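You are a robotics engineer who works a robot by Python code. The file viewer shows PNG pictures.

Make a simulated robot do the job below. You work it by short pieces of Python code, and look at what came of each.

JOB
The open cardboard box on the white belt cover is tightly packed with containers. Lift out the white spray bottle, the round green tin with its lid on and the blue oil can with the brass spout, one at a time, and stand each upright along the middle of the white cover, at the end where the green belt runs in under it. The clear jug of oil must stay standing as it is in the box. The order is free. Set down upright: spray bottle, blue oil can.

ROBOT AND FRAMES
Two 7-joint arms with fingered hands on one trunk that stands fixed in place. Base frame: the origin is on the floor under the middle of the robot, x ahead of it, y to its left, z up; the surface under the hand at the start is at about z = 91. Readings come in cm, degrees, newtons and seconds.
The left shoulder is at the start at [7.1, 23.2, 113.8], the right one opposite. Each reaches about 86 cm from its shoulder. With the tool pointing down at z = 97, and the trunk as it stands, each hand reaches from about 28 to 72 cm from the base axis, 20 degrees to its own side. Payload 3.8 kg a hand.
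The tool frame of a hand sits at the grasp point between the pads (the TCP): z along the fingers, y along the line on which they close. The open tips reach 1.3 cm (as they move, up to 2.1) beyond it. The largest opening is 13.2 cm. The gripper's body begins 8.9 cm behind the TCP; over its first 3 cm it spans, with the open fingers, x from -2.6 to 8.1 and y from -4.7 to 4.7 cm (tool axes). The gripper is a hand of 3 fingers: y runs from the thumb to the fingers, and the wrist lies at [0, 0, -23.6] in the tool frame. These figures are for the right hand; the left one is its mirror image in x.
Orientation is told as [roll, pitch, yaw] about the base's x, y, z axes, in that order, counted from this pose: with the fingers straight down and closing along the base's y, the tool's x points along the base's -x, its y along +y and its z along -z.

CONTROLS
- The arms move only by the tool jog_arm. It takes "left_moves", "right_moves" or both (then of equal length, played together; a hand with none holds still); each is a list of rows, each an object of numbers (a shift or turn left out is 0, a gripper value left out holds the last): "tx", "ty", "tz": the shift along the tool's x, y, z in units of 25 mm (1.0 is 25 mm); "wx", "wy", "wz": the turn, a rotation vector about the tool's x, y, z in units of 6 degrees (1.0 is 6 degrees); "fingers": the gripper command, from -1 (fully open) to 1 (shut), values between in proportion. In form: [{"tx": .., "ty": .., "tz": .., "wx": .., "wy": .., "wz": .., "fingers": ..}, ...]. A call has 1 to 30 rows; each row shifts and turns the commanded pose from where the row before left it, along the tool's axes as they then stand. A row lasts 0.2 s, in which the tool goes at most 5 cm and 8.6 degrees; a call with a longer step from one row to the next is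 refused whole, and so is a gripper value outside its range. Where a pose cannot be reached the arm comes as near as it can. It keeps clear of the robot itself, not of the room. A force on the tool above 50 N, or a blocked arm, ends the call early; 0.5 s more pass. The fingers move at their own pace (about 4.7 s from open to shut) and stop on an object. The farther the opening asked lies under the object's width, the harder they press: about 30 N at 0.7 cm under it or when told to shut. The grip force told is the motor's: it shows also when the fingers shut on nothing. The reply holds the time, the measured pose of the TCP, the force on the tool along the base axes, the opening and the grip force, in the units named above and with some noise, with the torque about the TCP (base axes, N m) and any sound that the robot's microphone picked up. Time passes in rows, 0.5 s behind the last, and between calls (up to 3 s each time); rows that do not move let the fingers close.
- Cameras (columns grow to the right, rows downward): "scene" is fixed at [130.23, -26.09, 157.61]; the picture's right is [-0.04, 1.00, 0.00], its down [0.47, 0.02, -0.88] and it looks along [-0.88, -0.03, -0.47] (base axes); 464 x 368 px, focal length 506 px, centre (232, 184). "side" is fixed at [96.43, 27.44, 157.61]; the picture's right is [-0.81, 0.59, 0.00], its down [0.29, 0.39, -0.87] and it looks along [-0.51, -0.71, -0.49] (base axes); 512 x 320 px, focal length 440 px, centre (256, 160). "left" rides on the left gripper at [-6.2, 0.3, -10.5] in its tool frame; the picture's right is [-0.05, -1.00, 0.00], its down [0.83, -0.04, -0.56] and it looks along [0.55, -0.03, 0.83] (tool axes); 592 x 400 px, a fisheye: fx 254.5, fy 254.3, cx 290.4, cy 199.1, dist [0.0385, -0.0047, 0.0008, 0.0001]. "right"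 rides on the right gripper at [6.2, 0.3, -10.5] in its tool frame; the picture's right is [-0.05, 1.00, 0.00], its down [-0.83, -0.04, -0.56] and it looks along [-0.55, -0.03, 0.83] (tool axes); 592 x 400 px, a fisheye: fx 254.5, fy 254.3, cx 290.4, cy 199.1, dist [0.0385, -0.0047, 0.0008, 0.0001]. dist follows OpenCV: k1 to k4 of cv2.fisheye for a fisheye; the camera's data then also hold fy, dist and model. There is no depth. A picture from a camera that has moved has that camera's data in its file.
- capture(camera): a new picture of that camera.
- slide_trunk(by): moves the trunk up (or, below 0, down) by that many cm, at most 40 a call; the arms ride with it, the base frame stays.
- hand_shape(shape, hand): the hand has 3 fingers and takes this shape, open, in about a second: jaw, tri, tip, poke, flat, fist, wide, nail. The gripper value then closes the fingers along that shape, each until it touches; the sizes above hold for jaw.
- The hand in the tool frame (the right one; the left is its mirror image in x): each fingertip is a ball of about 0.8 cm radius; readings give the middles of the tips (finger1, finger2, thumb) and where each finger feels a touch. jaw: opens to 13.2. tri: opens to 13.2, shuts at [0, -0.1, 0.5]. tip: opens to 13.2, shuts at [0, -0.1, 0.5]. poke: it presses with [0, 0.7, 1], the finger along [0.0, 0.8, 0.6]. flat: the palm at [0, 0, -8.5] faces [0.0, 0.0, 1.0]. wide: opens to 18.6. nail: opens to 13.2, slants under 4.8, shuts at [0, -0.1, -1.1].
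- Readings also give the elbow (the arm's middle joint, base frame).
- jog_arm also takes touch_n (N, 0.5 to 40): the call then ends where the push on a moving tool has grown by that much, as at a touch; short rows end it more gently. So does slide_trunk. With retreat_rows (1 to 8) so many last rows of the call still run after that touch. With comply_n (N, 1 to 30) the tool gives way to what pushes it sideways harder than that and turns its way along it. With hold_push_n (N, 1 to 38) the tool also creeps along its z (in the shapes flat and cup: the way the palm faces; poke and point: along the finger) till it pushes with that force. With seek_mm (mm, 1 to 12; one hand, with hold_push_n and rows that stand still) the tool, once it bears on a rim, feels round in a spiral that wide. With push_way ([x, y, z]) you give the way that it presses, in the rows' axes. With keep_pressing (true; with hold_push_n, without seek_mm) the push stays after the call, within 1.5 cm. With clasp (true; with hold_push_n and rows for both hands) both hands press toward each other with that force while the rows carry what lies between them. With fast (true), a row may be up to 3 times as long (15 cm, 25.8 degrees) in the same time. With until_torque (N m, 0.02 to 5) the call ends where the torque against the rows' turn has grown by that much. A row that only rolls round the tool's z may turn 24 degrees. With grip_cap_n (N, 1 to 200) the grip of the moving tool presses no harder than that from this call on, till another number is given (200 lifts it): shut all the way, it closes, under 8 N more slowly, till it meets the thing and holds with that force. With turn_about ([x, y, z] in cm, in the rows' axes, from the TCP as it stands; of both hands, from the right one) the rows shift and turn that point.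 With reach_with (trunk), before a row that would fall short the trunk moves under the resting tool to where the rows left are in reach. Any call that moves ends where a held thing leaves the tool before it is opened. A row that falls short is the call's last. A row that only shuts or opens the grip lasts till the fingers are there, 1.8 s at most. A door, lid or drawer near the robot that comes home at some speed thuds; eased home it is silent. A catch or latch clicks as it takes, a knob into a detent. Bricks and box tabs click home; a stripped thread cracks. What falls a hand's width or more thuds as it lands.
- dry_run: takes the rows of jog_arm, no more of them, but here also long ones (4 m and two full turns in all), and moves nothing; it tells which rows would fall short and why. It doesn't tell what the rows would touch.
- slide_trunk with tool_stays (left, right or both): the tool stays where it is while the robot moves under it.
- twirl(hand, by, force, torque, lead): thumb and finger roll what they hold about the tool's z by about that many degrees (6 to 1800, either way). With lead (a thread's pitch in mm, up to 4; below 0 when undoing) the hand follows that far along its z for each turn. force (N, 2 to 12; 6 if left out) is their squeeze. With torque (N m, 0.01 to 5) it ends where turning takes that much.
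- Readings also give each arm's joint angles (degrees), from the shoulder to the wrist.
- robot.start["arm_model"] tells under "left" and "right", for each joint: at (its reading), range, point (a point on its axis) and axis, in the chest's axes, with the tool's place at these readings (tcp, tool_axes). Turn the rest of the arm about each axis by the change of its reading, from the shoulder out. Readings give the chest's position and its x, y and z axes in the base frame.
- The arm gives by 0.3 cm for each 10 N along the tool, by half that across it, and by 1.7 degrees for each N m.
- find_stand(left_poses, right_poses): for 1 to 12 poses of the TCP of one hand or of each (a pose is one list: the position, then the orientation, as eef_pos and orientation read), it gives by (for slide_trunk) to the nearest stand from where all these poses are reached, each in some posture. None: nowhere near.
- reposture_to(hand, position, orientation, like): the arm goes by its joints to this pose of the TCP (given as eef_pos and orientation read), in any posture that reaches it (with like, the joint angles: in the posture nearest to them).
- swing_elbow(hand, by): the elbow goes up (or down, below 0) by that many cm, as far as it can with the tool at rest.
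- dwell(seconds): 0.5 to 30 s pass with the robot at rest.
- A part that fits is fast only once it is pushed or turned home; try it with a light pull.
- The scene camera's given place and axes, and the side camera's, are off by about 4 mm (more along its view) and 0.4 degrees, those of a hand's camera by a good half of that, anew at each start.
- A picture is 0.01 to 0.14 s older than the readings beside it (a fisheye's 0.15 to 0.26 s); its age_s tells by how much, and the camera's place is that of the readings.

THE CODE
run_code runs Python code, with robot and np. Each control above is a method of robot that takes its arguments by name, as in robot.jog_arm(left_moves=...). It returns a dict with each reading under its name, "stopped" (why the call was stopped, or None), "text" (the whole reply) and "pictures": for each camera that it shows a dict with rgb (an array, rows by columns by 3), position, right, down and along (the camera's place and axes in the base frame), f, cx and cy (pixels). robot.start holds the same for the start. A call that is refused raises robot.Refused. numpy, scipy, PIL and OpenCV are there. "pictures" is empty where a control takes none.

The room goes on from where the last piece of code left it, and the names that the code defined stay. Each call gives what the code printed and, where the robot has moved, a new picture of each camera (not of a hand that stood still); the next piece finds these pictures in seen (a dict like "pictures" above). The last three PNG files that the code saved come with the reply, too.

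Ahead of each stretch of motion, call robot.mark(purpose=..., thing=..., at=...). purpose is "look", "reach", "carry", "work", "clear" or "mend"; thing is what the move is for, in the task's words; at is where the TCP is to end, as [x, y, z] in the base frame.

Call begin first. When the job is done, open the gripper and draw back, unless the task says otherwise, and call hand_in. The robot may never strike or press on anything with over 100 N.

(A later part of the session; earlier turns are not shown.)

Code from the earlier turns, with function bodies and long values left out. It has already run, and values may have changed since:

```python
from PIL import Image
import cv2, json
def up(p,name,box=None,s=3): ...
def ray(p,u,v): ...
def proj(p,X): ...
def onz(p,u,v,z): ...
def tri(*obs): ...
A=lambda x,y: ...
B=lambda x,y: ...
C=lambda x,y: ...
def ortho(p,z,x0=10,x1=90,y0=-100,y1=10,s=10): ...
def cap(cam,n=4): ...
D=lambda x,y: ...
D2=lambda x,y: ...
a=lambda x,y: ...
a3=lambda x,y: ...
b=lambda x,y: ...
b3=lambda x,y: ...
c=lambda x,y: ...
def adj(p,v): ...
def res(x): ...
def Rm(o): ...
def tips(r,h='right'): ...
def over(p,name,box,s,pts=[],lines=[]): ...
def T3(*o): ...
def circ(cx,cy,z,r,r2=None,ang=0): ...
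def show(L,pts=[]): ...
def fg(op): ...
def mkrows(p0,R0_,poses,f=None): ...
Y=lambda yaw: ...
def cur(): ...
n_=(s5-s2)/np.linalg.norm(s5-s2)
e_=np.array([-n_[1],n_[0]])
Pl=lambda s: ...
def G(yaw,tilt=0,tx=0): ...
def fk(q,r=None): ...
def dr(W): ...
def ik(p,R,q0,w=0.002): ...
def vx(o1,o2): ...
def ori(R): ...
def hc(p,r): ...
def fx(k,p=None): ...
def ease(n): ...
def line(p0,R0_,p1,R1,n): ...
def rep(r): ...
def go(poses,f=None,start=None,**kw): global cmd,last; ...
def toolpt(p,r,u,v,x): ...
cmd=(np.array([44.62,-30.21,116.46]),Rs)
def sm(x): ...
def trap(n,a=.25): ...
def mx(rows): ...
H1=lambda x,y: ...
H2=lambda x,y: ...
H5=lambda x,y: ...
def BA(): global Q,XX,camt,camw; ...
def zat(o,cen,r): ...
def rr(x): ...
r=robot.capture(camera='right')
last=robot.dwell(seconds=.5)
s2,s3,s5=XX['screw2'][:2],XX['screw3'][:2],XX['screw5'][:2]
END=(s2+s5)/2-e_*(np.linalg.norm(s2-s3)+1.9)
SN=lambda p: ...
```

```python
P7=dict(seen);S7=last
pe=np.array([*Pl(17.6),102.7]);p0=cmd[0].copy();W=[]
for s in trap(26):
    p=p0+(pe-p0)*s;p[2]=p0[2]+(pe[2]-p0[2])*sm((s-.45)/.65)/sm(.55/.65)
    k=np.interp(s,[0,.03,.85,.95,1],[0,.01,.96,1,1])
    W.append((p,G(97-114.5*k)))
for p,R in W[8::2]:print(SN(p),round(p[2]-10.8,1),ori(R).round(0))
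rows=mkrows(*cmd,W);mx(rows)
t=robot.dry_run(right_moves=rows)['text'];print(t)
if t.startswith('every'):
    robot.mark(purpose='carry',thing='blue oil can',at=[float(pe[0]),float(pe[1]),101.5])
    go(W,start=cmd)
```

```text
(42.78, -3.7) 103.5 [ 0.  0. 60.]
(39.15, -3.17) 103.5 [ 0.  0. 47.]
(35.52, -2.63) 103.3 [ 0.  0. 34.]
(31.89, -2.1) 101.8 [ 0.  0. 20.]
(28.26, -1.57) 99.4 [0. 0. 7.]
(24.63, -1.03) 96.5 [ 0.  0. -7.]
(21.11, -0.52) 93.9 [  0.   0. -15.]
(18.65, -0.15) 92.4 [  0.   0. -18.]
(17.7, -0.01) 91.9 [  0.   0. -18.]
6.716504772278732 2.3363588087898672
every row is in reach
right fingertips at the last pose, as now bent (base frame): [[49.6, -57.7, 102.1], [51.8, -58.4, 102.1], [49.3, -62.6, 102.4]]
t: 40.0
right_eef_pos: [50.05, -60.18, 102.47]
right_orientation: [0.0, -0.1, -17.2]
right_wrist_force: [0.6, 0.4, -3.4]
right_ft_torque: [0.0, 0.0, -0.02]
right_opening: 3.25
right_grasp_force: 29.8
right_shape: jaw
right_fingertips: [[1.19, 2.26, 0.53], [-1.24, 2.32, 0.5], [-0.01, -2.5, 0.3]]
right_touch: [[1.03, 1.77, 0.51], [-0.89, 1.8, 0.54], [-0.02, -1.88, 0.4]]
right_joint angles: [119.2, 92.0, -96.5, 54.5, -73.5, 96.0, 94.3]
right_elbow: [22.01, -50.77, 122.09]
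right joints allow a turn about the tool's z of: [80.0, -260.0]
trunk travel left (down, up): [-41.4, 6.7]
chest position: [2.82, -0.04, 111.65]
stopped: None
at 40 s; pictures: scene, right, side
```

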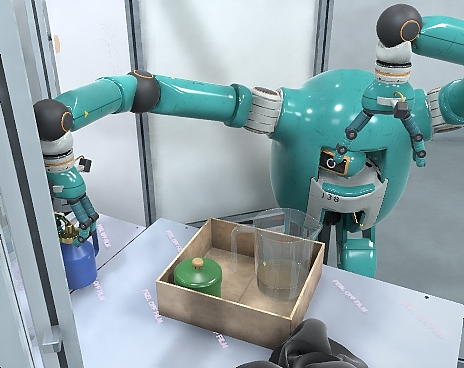

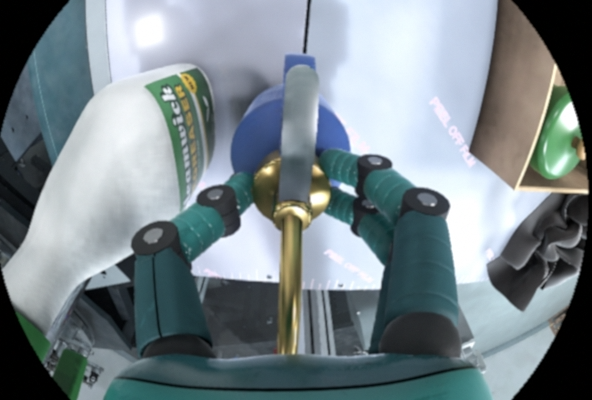

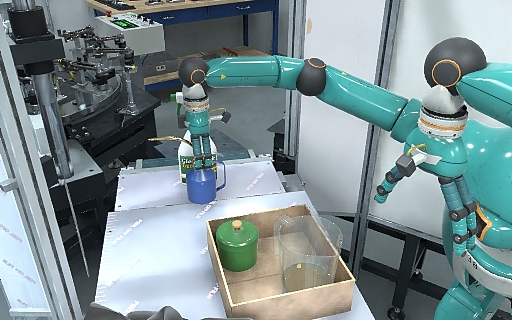

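```python
P8=dict(seen);S8=last
W=[(cmd[0]-[0,0,.2*i],cmd[1]) for i in range(1,10)]
go(W,start=cmd,touch_n=4.0);
```

```text
t: 42.2
right_eef_pos: [50.07, -60.33, 101.53]
right_orientation: [0.0, -0.1, -17.2]
right_wrist_force: [-0.3, 0.2, -2.3]
right_ft_torque: [0.03, -0.02, 0.01]
right_opening: 3.25
right_grasp_force: 30.5
right_shape: jaw
right_fingertips: [[1.19, 2.26, 0.53], [-1.24, 2.32, 0.5], [-0.01, -2.5, 0.3]]
right_touch: [[0.96, 1.74, 0.5], [-0.91, 1.77, 0.49], [-0.03, -1.89, 0.36]]
right_joint angles: [117.8, 92.4, -96.5, 55.7, -73.0, 94.5, 94.7]
right_elbow: [21.7, -51.2, 121.53]
right joints allow a turn about the tool's z of: [70.0, -260.0]
trunk travel left (down, up): [-41.4, 6.7]
chest position: [2.8, -0.03, 111.65]
stopped in row 8 (right hand): the force on the tool changed by as much as was asked; the commanded pose now lies on the row's line, as far along as the tool got
stopped: stopped in row 8 (right hand): the force on the tool changed by as much as was asked; the commanded pose now lies on the row's line, as far along as the tool got
at 42 s; pictures: scene, right, side
```

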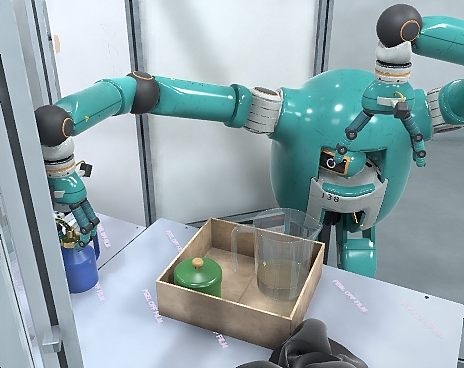

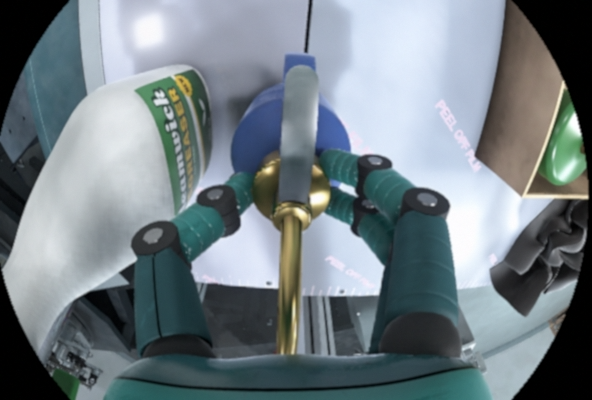

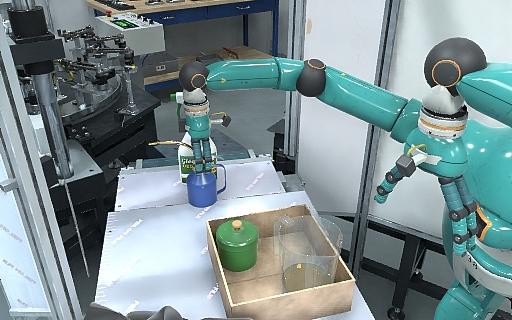

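```python
Rp=cmd[1];p=np.array([*cmd[0][:2],101.53]);pb=p+[0,0,10]
robot.mark(purpose='clear',thing='blue oil can',at=pb.tolist())
W=[(p,Rp)]*3+line(p,Rp,pb,Rp,7)
print(robot.dry_run(right_moves=mkrows(p,Rp,W))['text'])
go(W,fg(5.3),start=(p,Rp));
```

```text
every row is in reach
right fingertips at the last pose, as now bent (base frame): [[49.6, -57.7, 111.0], [51.9, -58.4, 111.0], [49.3, -62.6, 111.2]]
t: 45.3
right_eef_pos: [49.86, -60.18, 111.54]
right_orientation: [0.0, -0.1, -17.2]
right_wrist_force: [0.0, -0.3, -0.4]
right_ft_torque: [0.0, 0.0, 0.01]
right_opening: 5.33
right_grasp_force: 0.1
right_shape: jaw
right_fingertips: [[1.16, 3.37, 0.5], [-1.22, 3.4, 0.54], [-0.01, -3.49, 0.44]]
right_joint angles: [128.6, 85.3, -93.3, 39.1, -80.6, 109.0, 88.0]
right_elbow: [24.37, -48.29, 124.98]
right joints allow a turn about the tool's z of: [80.0, -260.0]
trunk travel left (down, up): [-41.4, 6.7]
chest position: [2.8, -0.01, 111.65]
stopped: None
at 45 s; pictures: scene, right, side
```

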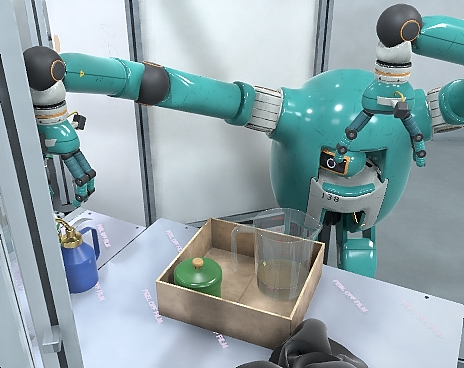

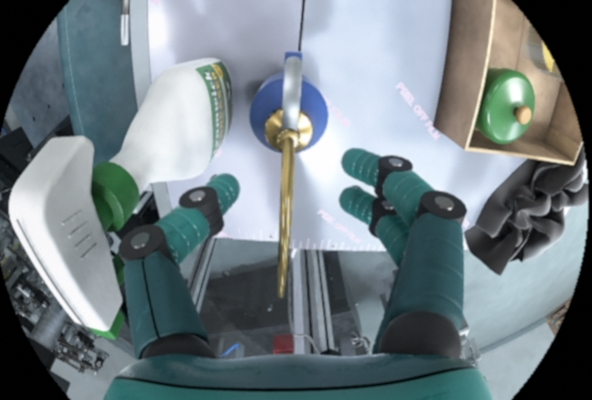

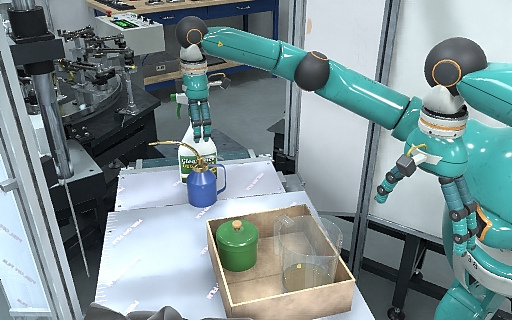

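```python
P9=dict(seen);S9=last
h9=hc(P9['right'],S9);h7=hc(P7['right'],S7)
tc=np.array([55.55,-35.15])
pa=fx('scene',cap('scene'));pb_=fx('side',cap('side'))
i1=over(pa,None,(150,235,250,325),9);i2=over(pb_,None,(198,200,288,290),9)
Image.fromarray(np.hstack([i1,i2])).save('a.png')
L=[circ(*tc,98.3,4.5),circ(*tc,97.2,4.5),circ(*tc,91.3,4.35)]
i1=over(pa,None,(150,235,250,325),9,[],L);i2=over(pb_,None,(198,200,288,290),9,[],L)
Image.fromarray(np.hstack([i1,i2])).save('b.png')
over(h9,'c.png',(420,10,592,190),6,[XX['bFR'],XX['knob']]);
```

```text
at 45 s; pictures: a.png, b.png, c.png
```

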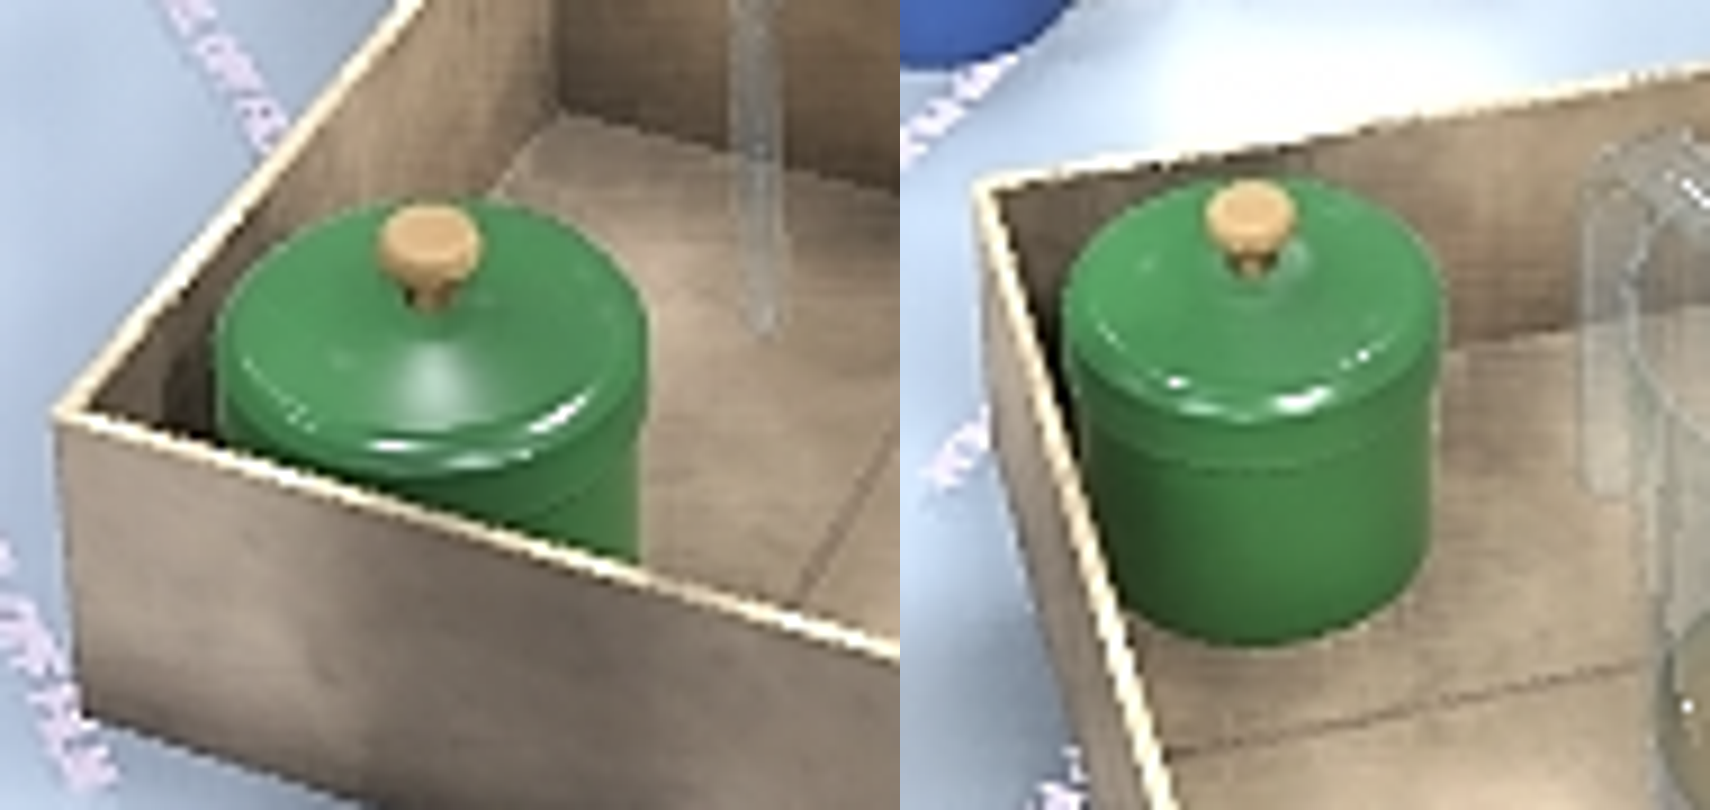

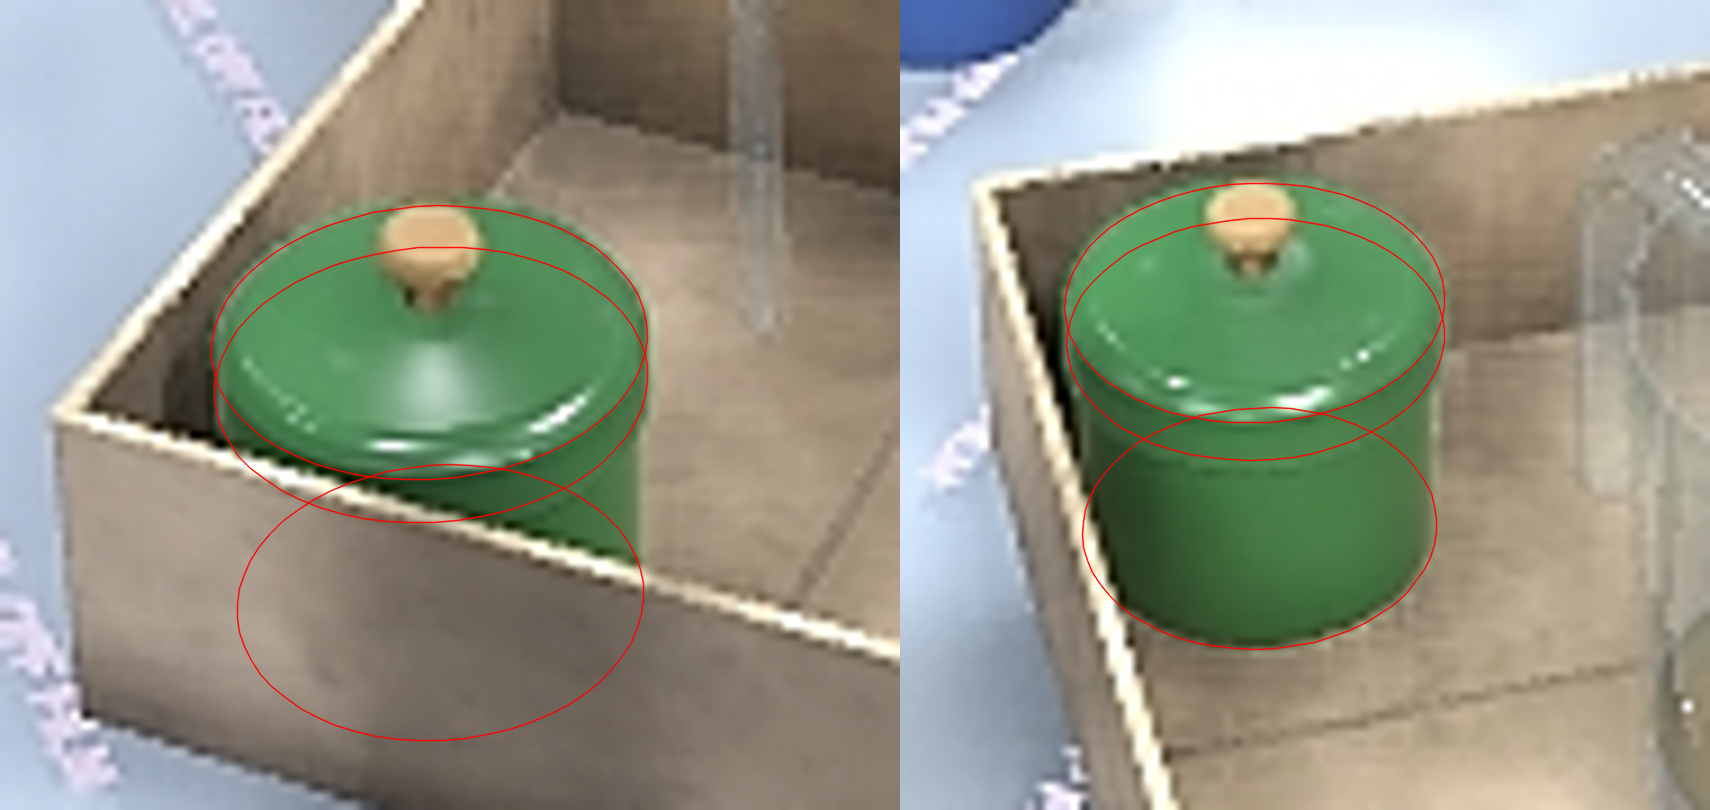

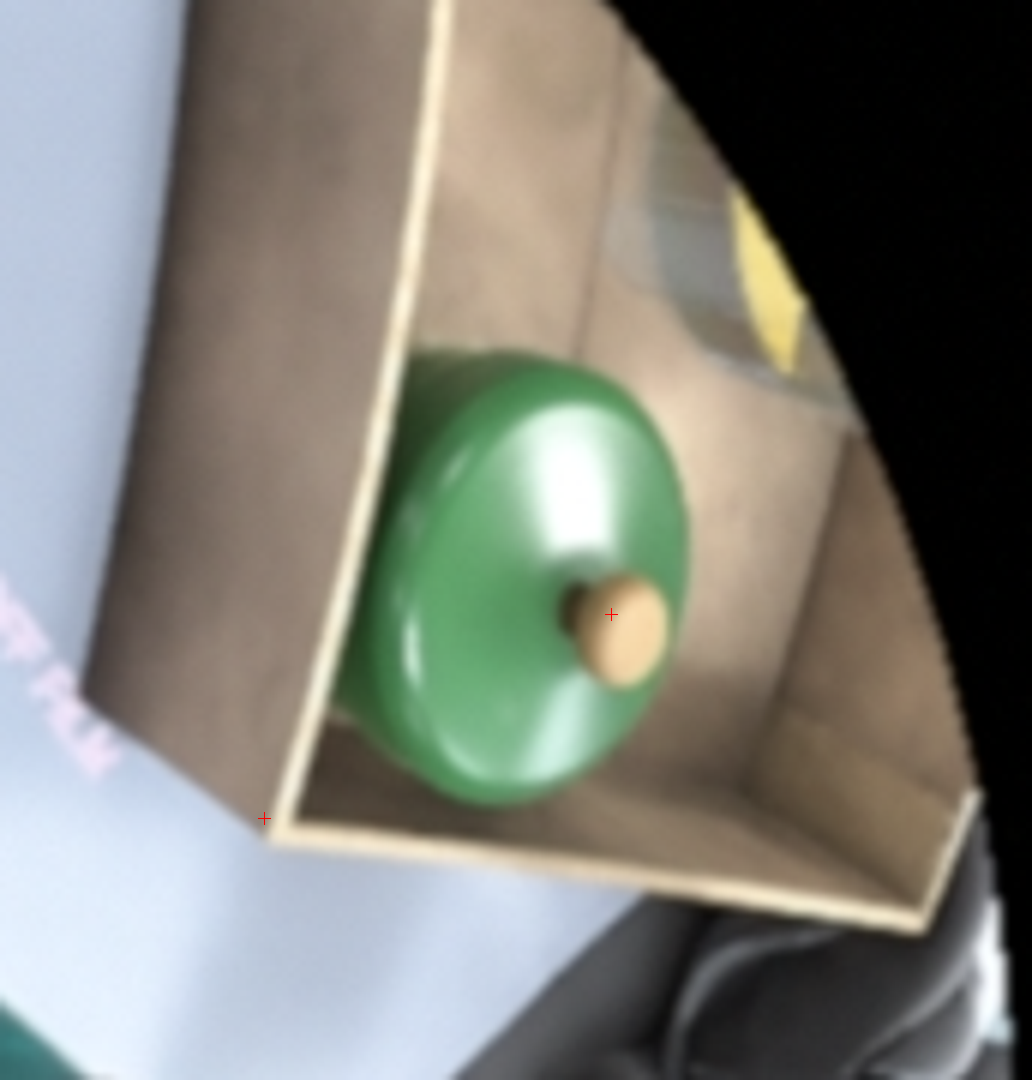

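```python
Rt=G(24.8);tc=np.array([55.6,-35.13])
pt=np.array([*(tc+.2*Rt[:2,1]),102.2]);p0=cmd[0].copy();W=[]
for i,s in enumerate(trap(16,.3)):
    h=sm(min(s/.93,1))*.35+min(s/.93,1)*.65
    p=p0+(pt-p0)*h;p[2]=p0[2]+(pt[2]-p0[2])*np.clip((s-.25)/.75,0,1)**1.8
    W.append((p,G(-17.5+42.3*h)))
for p,R in W[6:]:print((p+R@[0,5.8,1.4]).round(1),(p+R@[0,-5.8,1.4]).round(1))
rows=mkrows(*cmd,W);mx(rows)
t=robot.dry_run(right_moves=rows)['text'];print(t)
if t.startswith('every'):
    robot.mark(purpose='reach',thing='round green tin',at=[float(pt[0]),float(pt[1]),96.5])
    go(W,[fg(5.3)]*2+[fg(10)]*14,start=cmd)
```

```text
[ 52.4 -43.5 109.5] [ 52.5 -55.1 109.5]
[ 52.5 -40.7 108.8] [ 53.6 -52.2 108.8]
[ 52.6 -38.  107.9] [ 54.7 -49.4 107.9]
[ 52.7 -35.4 106.8] [ 55.7 -46.7 106.8]
[ 52.9 -33.1 105.4] [ 56.6 -44.1 105.4]
[ 53.  -31.2 103.9] [ 57.4 -41.9 103.9]
[ 53.1 -29.8 102.5] [ 57.9 -40.3 102.5]
[ 53.1 -29.7 101.4] [ 57.9 -40.2 101.4]
[ 53.1 -29.7 100.9] [ 57.9 -40.2 100.9]
[ 53.1 -29.7 100.8] [ 57.9 -40.2 100.8]
4.6858548309020485 2.9738319355952783
every row is in reach
right fingertips at the last pose, as now bent (base frame): [[52.9, -32.4, 101.6], [55.1, -31.4, 101.6], [56.9, -38.1, 101.7]]
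t: 48.7
right_eef_pos: [55.44, -34.94, 102.13]
right_orientation: [0.2, 0.1, 24.6]
right_wrist_force: [0.7, 0.1, -0.6]
right_ft_torque: [-0.01, -0.03, 0.01]
right_opening: 9.81
right_grasp_force: 0.0
right_shape: jaw
right_fingertips: [[1.23, 5.66, 0.52], [-1.26, 5.75, 0.51], [-0.01, -5.82, 0.44]]
right_joint angles: [123.3, 78.7, -91.7, 80.7, -71.1, 92.8, 92.8]
right_elbow: [27.97, -46.33, 123.34]
right joints allow a turn about the tool's z of: [80.0, -260.0]
trunk travel left (down, up): [-41.4, 6.7]
chest position: [2.84, -0.04, 111.53]
stopped: None
at 49 s; pictures: scene, right, side
```

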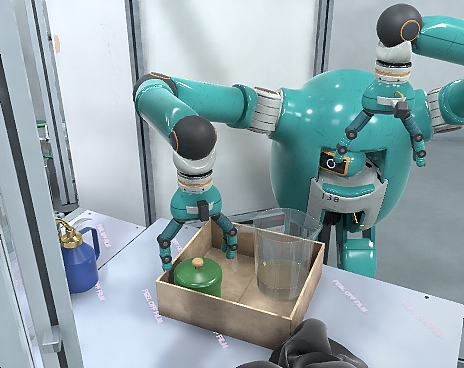

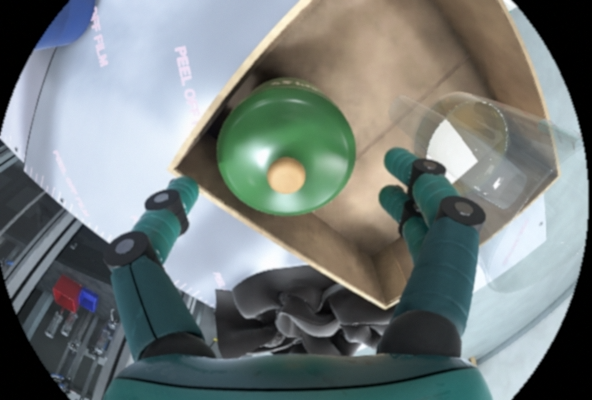

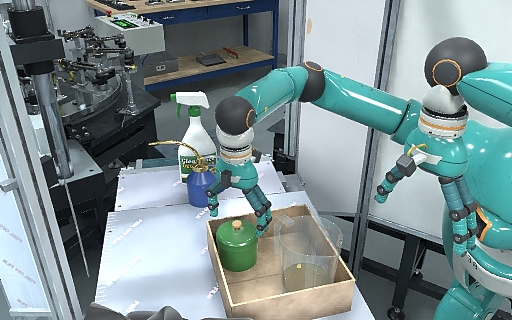

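```python
P10=dict(seen);S10=last
h10=hc(cap('right'),S10)
T=tips(S10);print(T)
L=[circ(*T[i][:2],98.7,.9) for i in range(3)]+[circ(*tc,98.35,4.5),circ(*tc,100.72,1.05)]
over(h10,'a.png',(130,50,470,260),5,list(T),L)
im=ortho(h10,98.7,46,66,-46,-24,50)
for t in T: cv2.circle(im,(int((-24-t[1])*50),int((66-t[0])*50)),45,(255,255,0),1)
cv2.circle(im,(int((-24-tc[1])*50),int((66-tc[0])*50)),225,(255,255,0),1)
Image.fromarray(im).save('b.png')
i1=over(fx('scene'),None,(145,205,255,305),8,list(T),L[:3]);i2=over(fx('side'),None,(195,175,295,275),8,list(T),L[:3])
Image.fromarray(np.hstack([i1,i2])).save('c.png')
```

```text
[[ 51.96395691 -30.30449263 101.63190777]
 [ 54.19051723 -29.18614853 101.63787599]
 [ 57.87046196 -40.22649707 101.66967034]]
at 49 s; pictures: a.png, b.png, c.png
```

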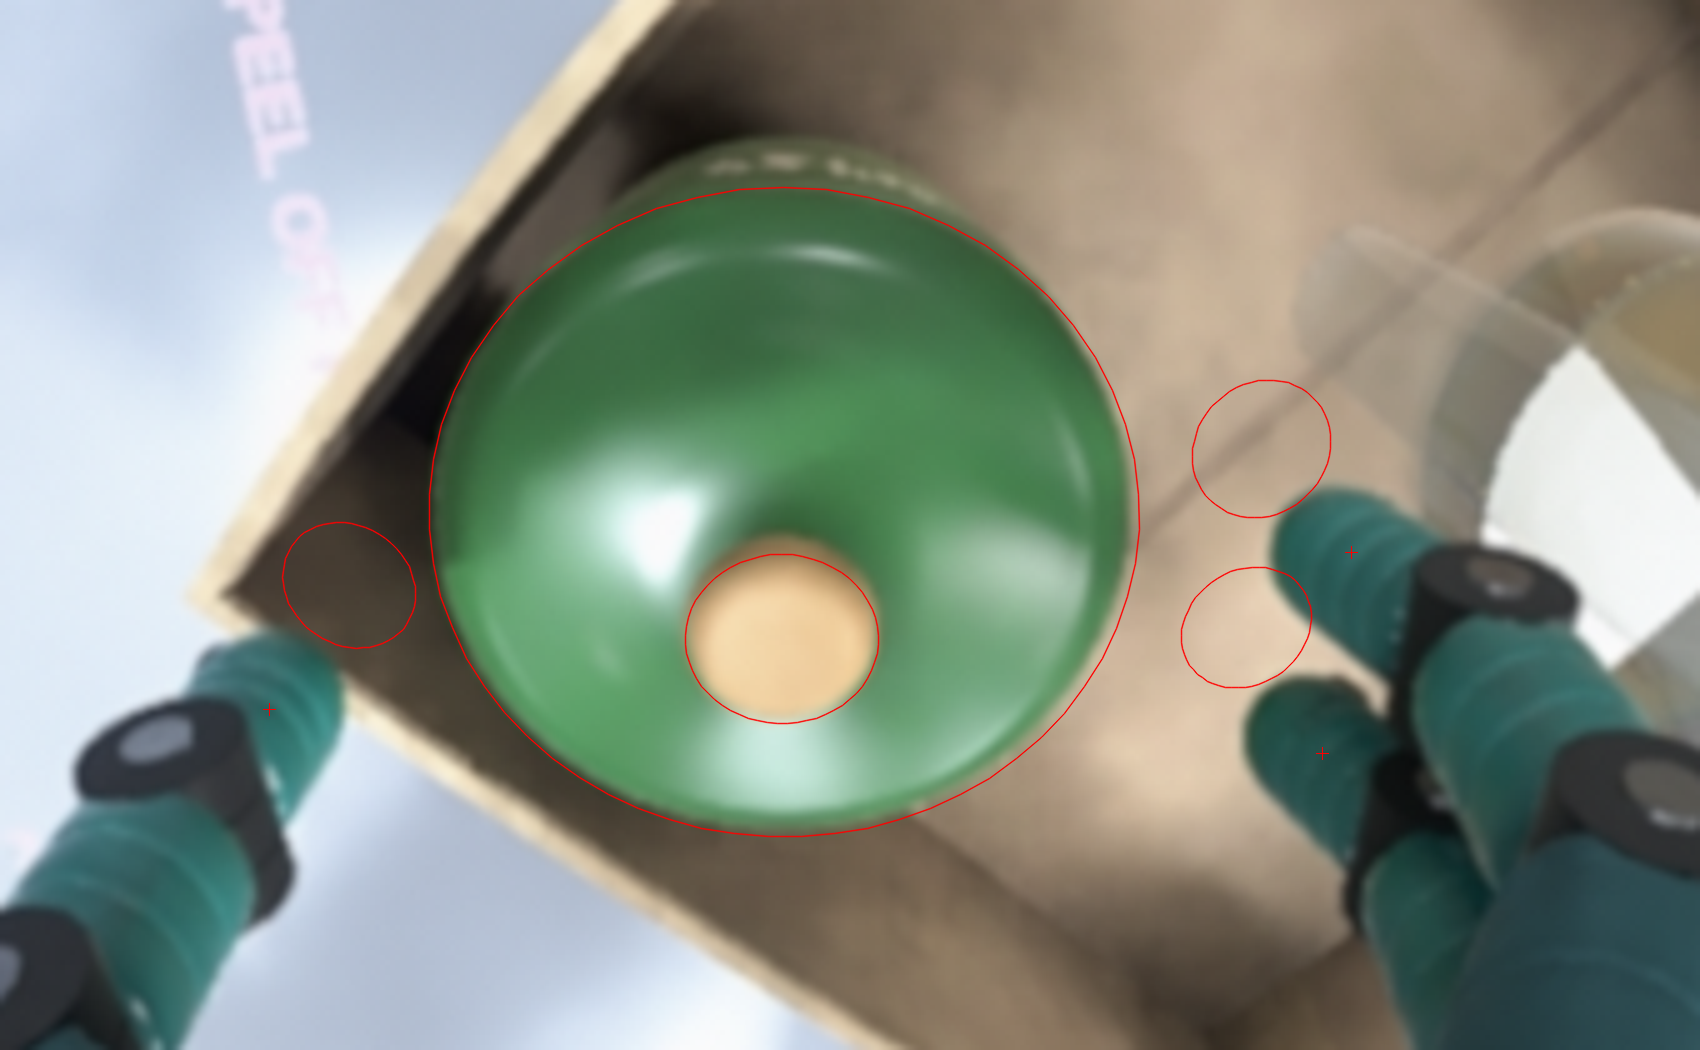

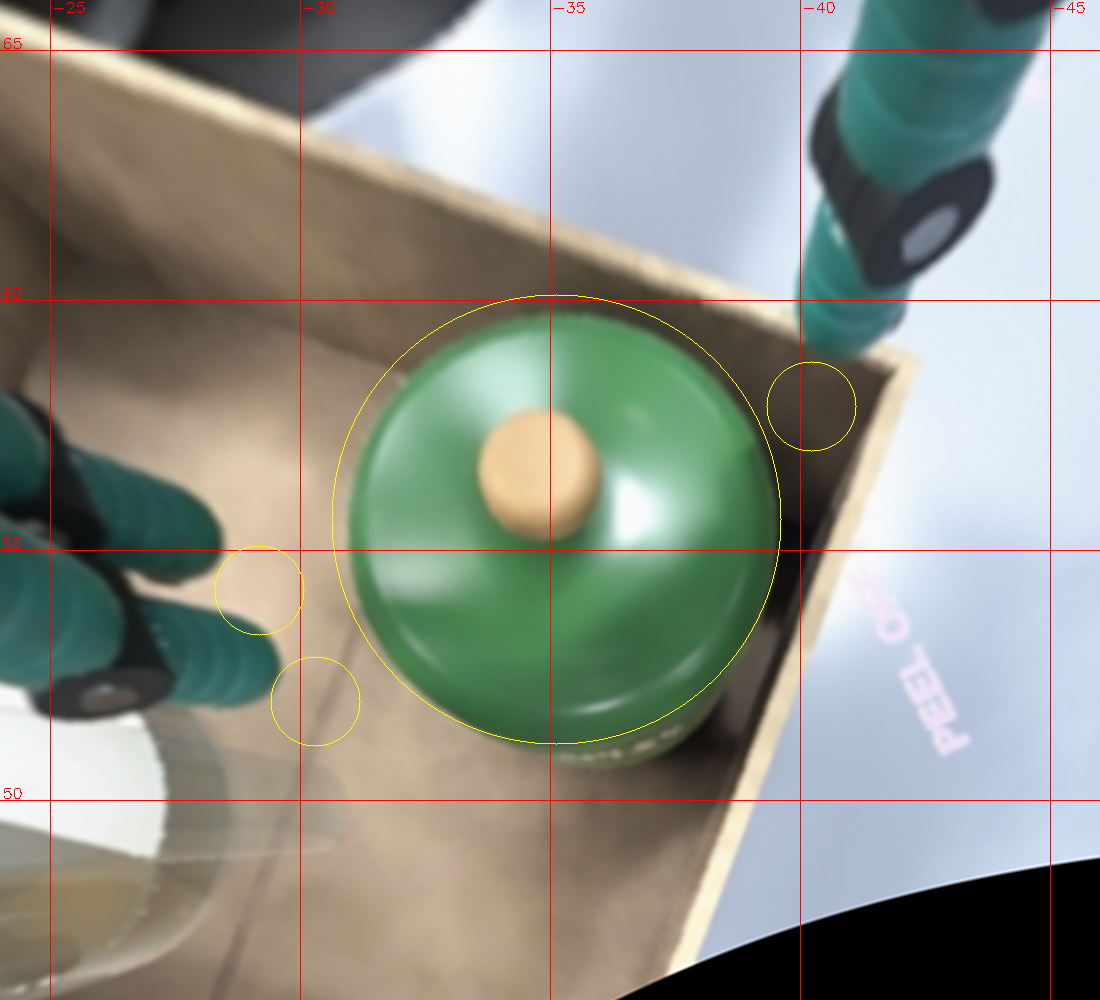

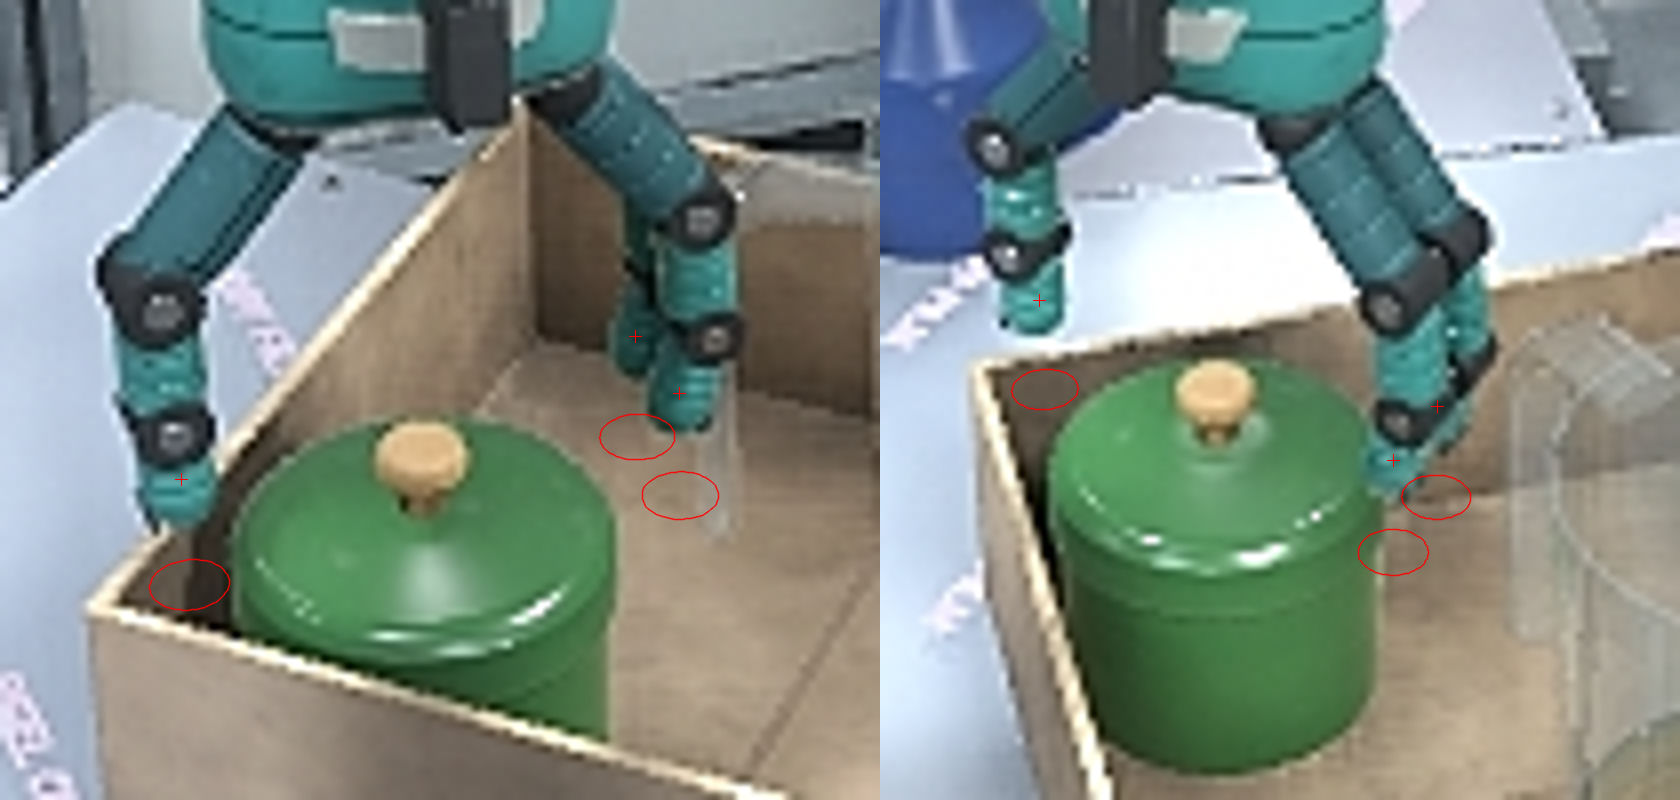

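```python
gt=cmd[0]+[.03,-.06,-5.7]
robot.mark(purpose='reach',thing='round green tin',at=gt.tolist())
W=[(cmd[0]+(gt-cmd[0])*i/12,Rt) for i in range(1,13)]
go(W,start=cmd,touch_n=6);
```

```text
t: 51.5
right_eef_pos: [55.52, -35.08, 96.25]
right_orientation: [0.2, 0.1, 24.6]
right_wrist_force: [0.5, -0.5, 0.0]
right_ft_torque: [-0.01, -0.05, -0.01]
right_opening: 9.81
right_grasp_force: 0.1
right_shape: jaw
right_fingertips: [[1.23, 5.66, 0.52], [-1.26, 5.75, 0.51], [-0.01, -5.82, 0.44]]
right_joint angles: [117.4, 79.0, -92.5, 84.1, -73.2, 85.8, 94.0]
right_elbow: [28.19, -46.88, 121.52]
right joints allow a turn about the tool's z of: [80.0, -260.0]
trunk travel left (down, up): [-41.4, 6.7]
chest position: [2.84, -0.05, 111.53]
stopped: None
at 52 s; pictures: scene, right, side
```

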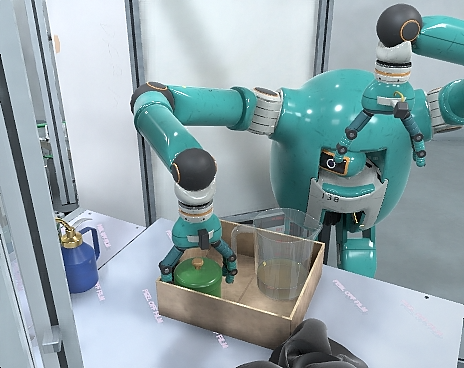

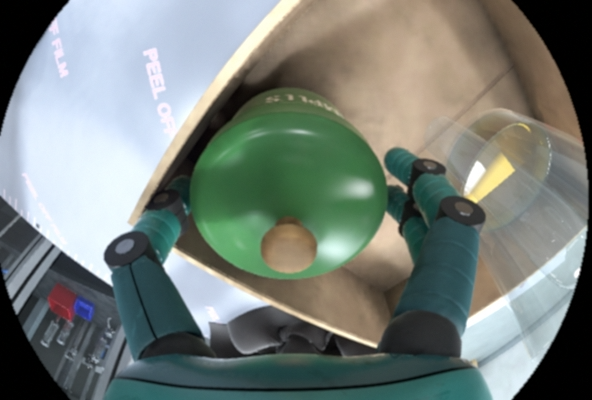

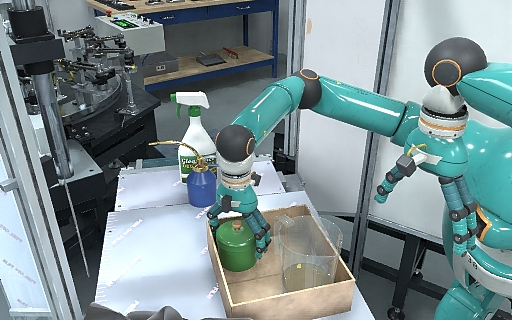

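```python
go([cmd]*4,1.0,start=cmd);
```

```text
t: 53.7
right_eef_pos: [55.53, -35.1, 96.25]
right_orientation: [0.3, 0.1, 24.6]
right_wrist_force: [-0.3, 0.1, -0.8]
right_mean force: [-0.02, -0.2, 0.01]
right_ft_torque: [0.01, 0.03, -0.02]
right_opening: 7.56
right_grasp_force: 30.5
right_shape: jaw
right_fingertips: [[1.16, 4.51, 0.52], [-1.1, 4.62, 0.49], [0.0, -4.96, 0.38]]
right_touch: [[1.04, 4.05, 0.44], [-1.05, 4.16, 0.39], [-0.03, -4.41, -0.16]]
right_joint angles: [117.4, 79.0, -92.5, 84.0, -73.1, 85.8, 93.8]
right_elbow: [28.19, -46.88, 121.52]
right joints allow a turn about the tool's z of: [80.0, -260.0]
trunk travel left (down, up): [-41.4, 6.7]
chest position: [2.83, -0.06, 111.53]
heard: pop
stopped: None
at 54 s; pictures: scene, right, side
```

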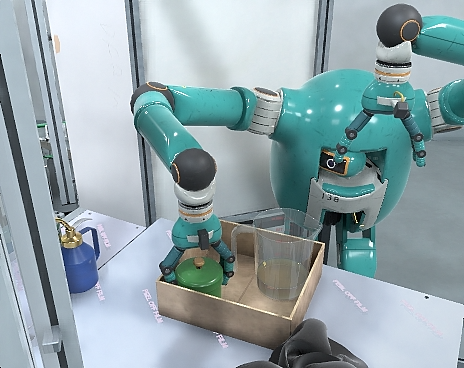

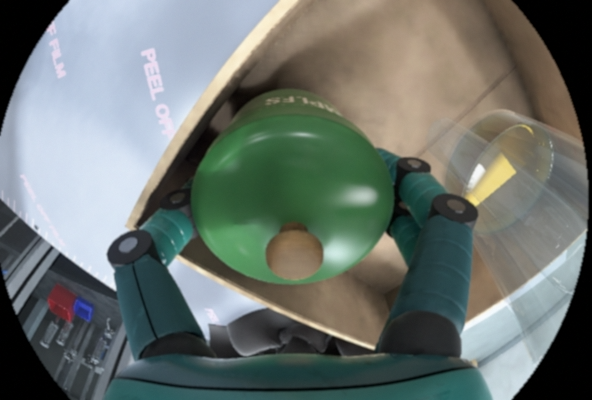

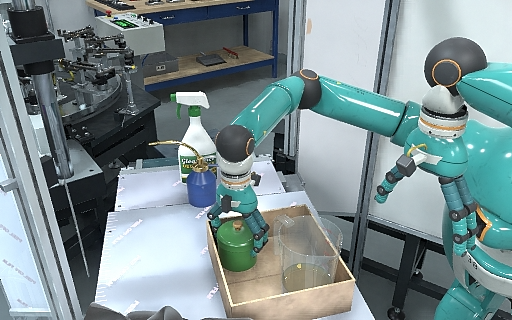

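```python
P11=dict(seen);S11=last
h11=hc(cap('right'),S11)
qa=fx('scene',cap('scene'));qb=fx('side',cap('side'))
L=[circ(*tc,98.3,4.5),circ(*tc,97.05,4.5),circ(*tc,100.72,1.05)]
r1=np.hstack([over(pa,None,(160,245,240,305),10,[],L),over(qa,None,(160,245,240,305),10,[],L)])
r2=np.hstack([over(pb_,None,(198,212,278,277),10,[],L),over(qb,None,(198,212,278,277),10,[],L)])
Image.fromarray(np.vstack([r1,r2])).save('a.png')
over(h11,'b.png',(110,60,480,310),4,[],[circ(*tc,98.35,4.5),circ(*tc,97.05,4.5),circ(*tc,100.72,1.05),circ(*tc,91.3,4.35)]);
```

```text
at 54 s; pictures: a.png, b.png
```

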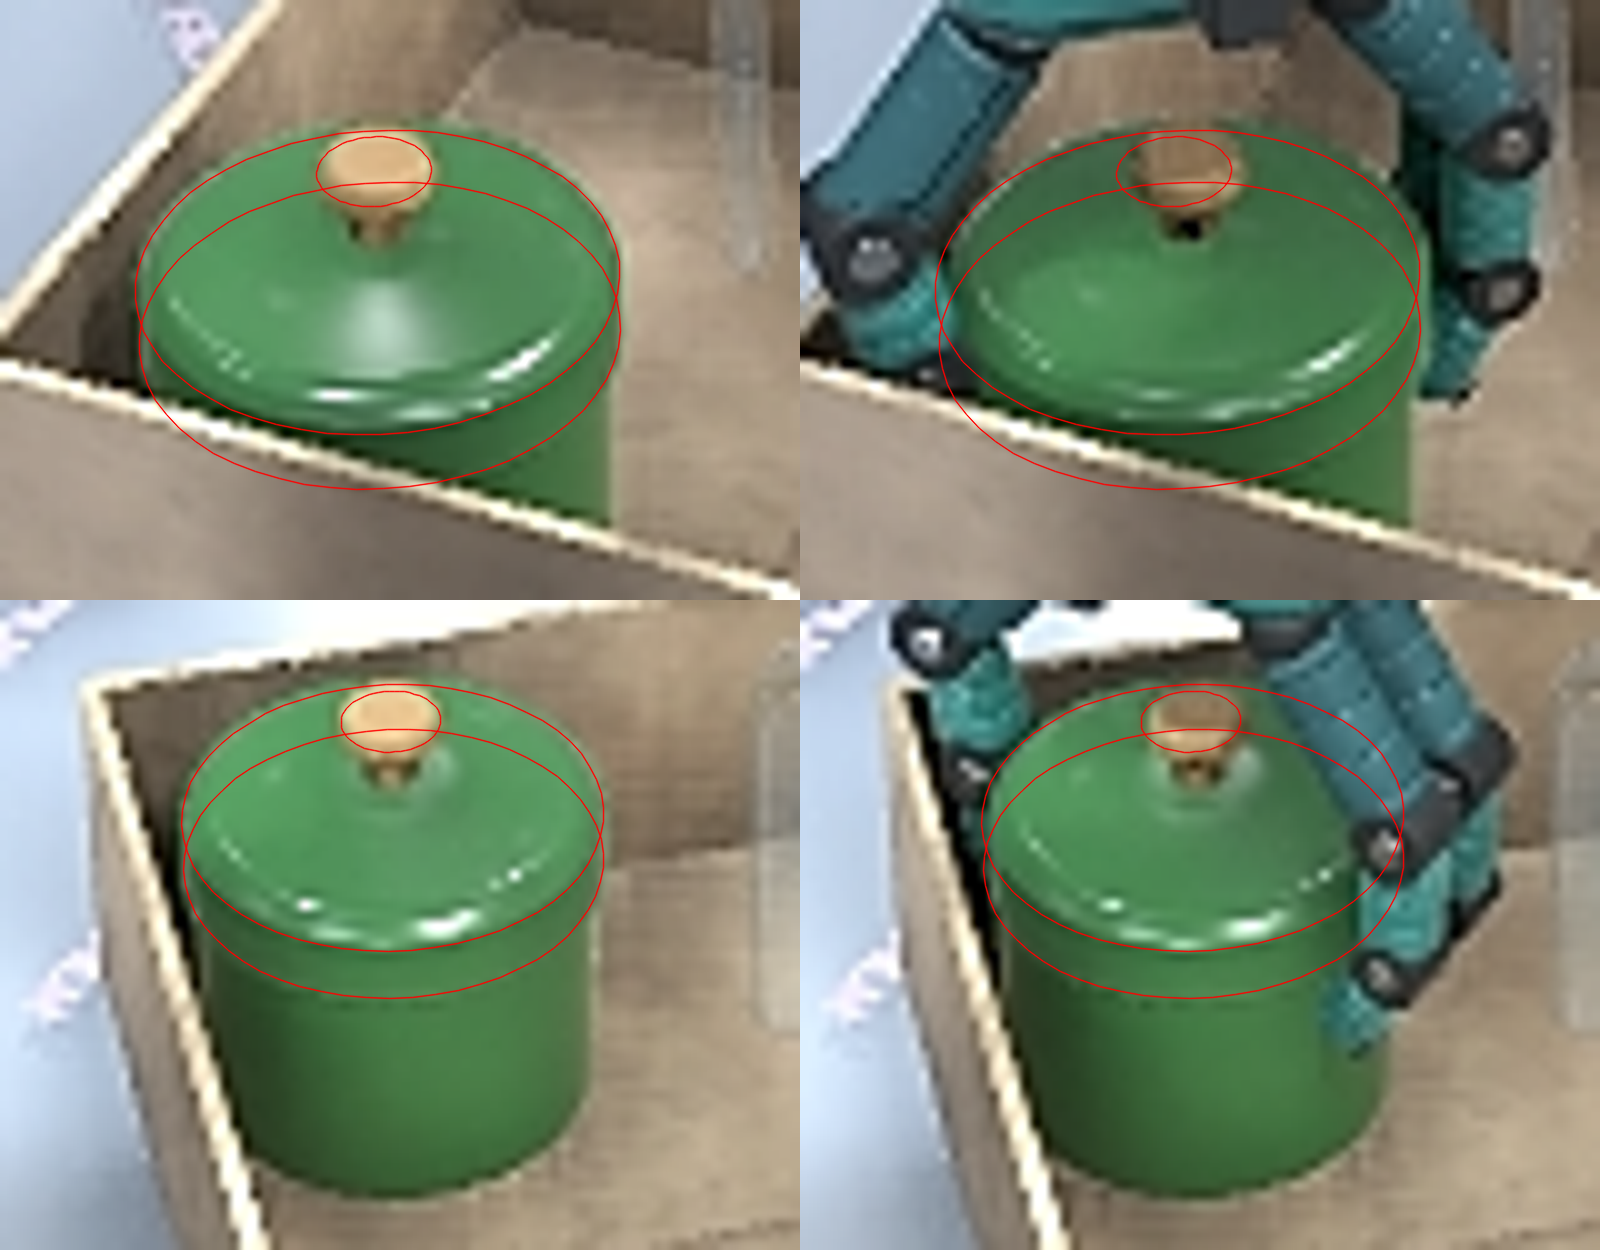

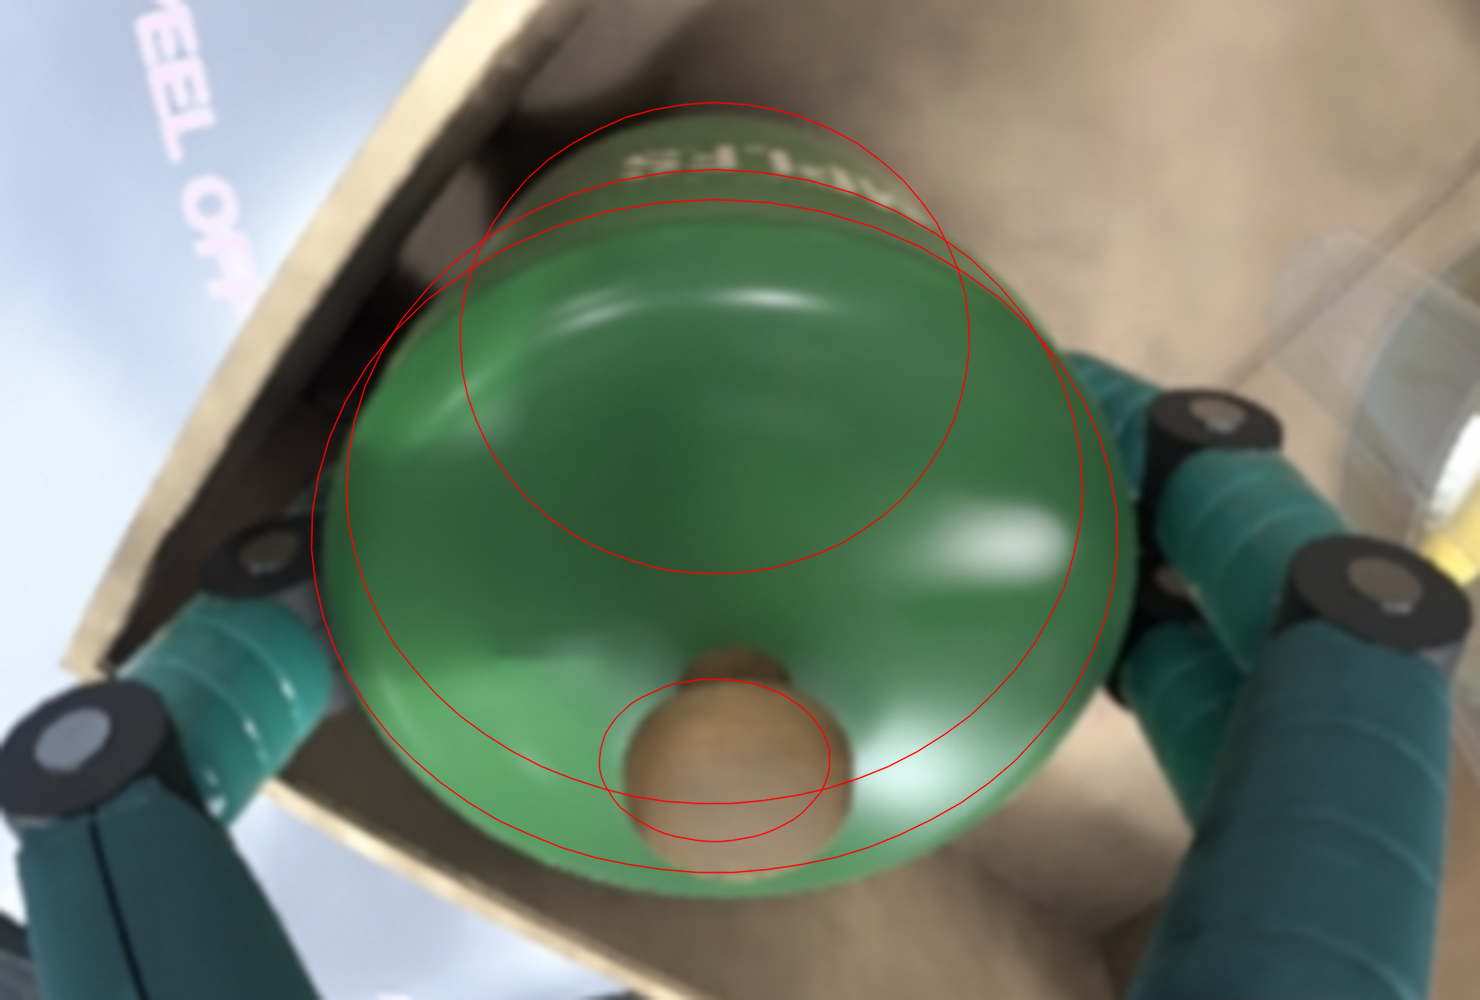

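```python
robot.mark(purpose='carry',thing='round green tin',at=[*map(float,Pl(27.2)),95.9])
go(line(*cmd,cmd[0]+[-.2,.45,10.2],Rt,11),start=cmd);
```

```text
t: 56.3
right_eef_pos: [55.32, -34.67, 106.49]
right_orientation: [0.2, 0.1, 24.6]
right_wrist_force: [-0.1, 0.4, -2.1]
right_ft_torque: [0.02, 0.0, 0.0]
right_opening: 7.56
right_grasp_force: 30.3
right_shape: jaw
right_fingertips: [[1.16, 4.51, 0.52], [-1.1, 4.62, 0.49], [0.0, -4.96, 0.38]]
right_touch: [[1.0, 4.11, 0.43], [-0.98, 4.12, 0.35], [-0.11, -4.22, -0.08]]
right_joint angles: [126.8, 77.6, -90.0, 77.4, -70.3, 98.4, 92.3]
right_elbow: [27.96, -45.35, 124.86]
right joints allow a turn about the tool's z of: [80.0, -260.0]
trunk travel left (down, up): [-41.4, 6.7]
chest position: [2.8, -0.07, 111.75]
stopped: None
at 56 s; pictures: scene, right, side
```

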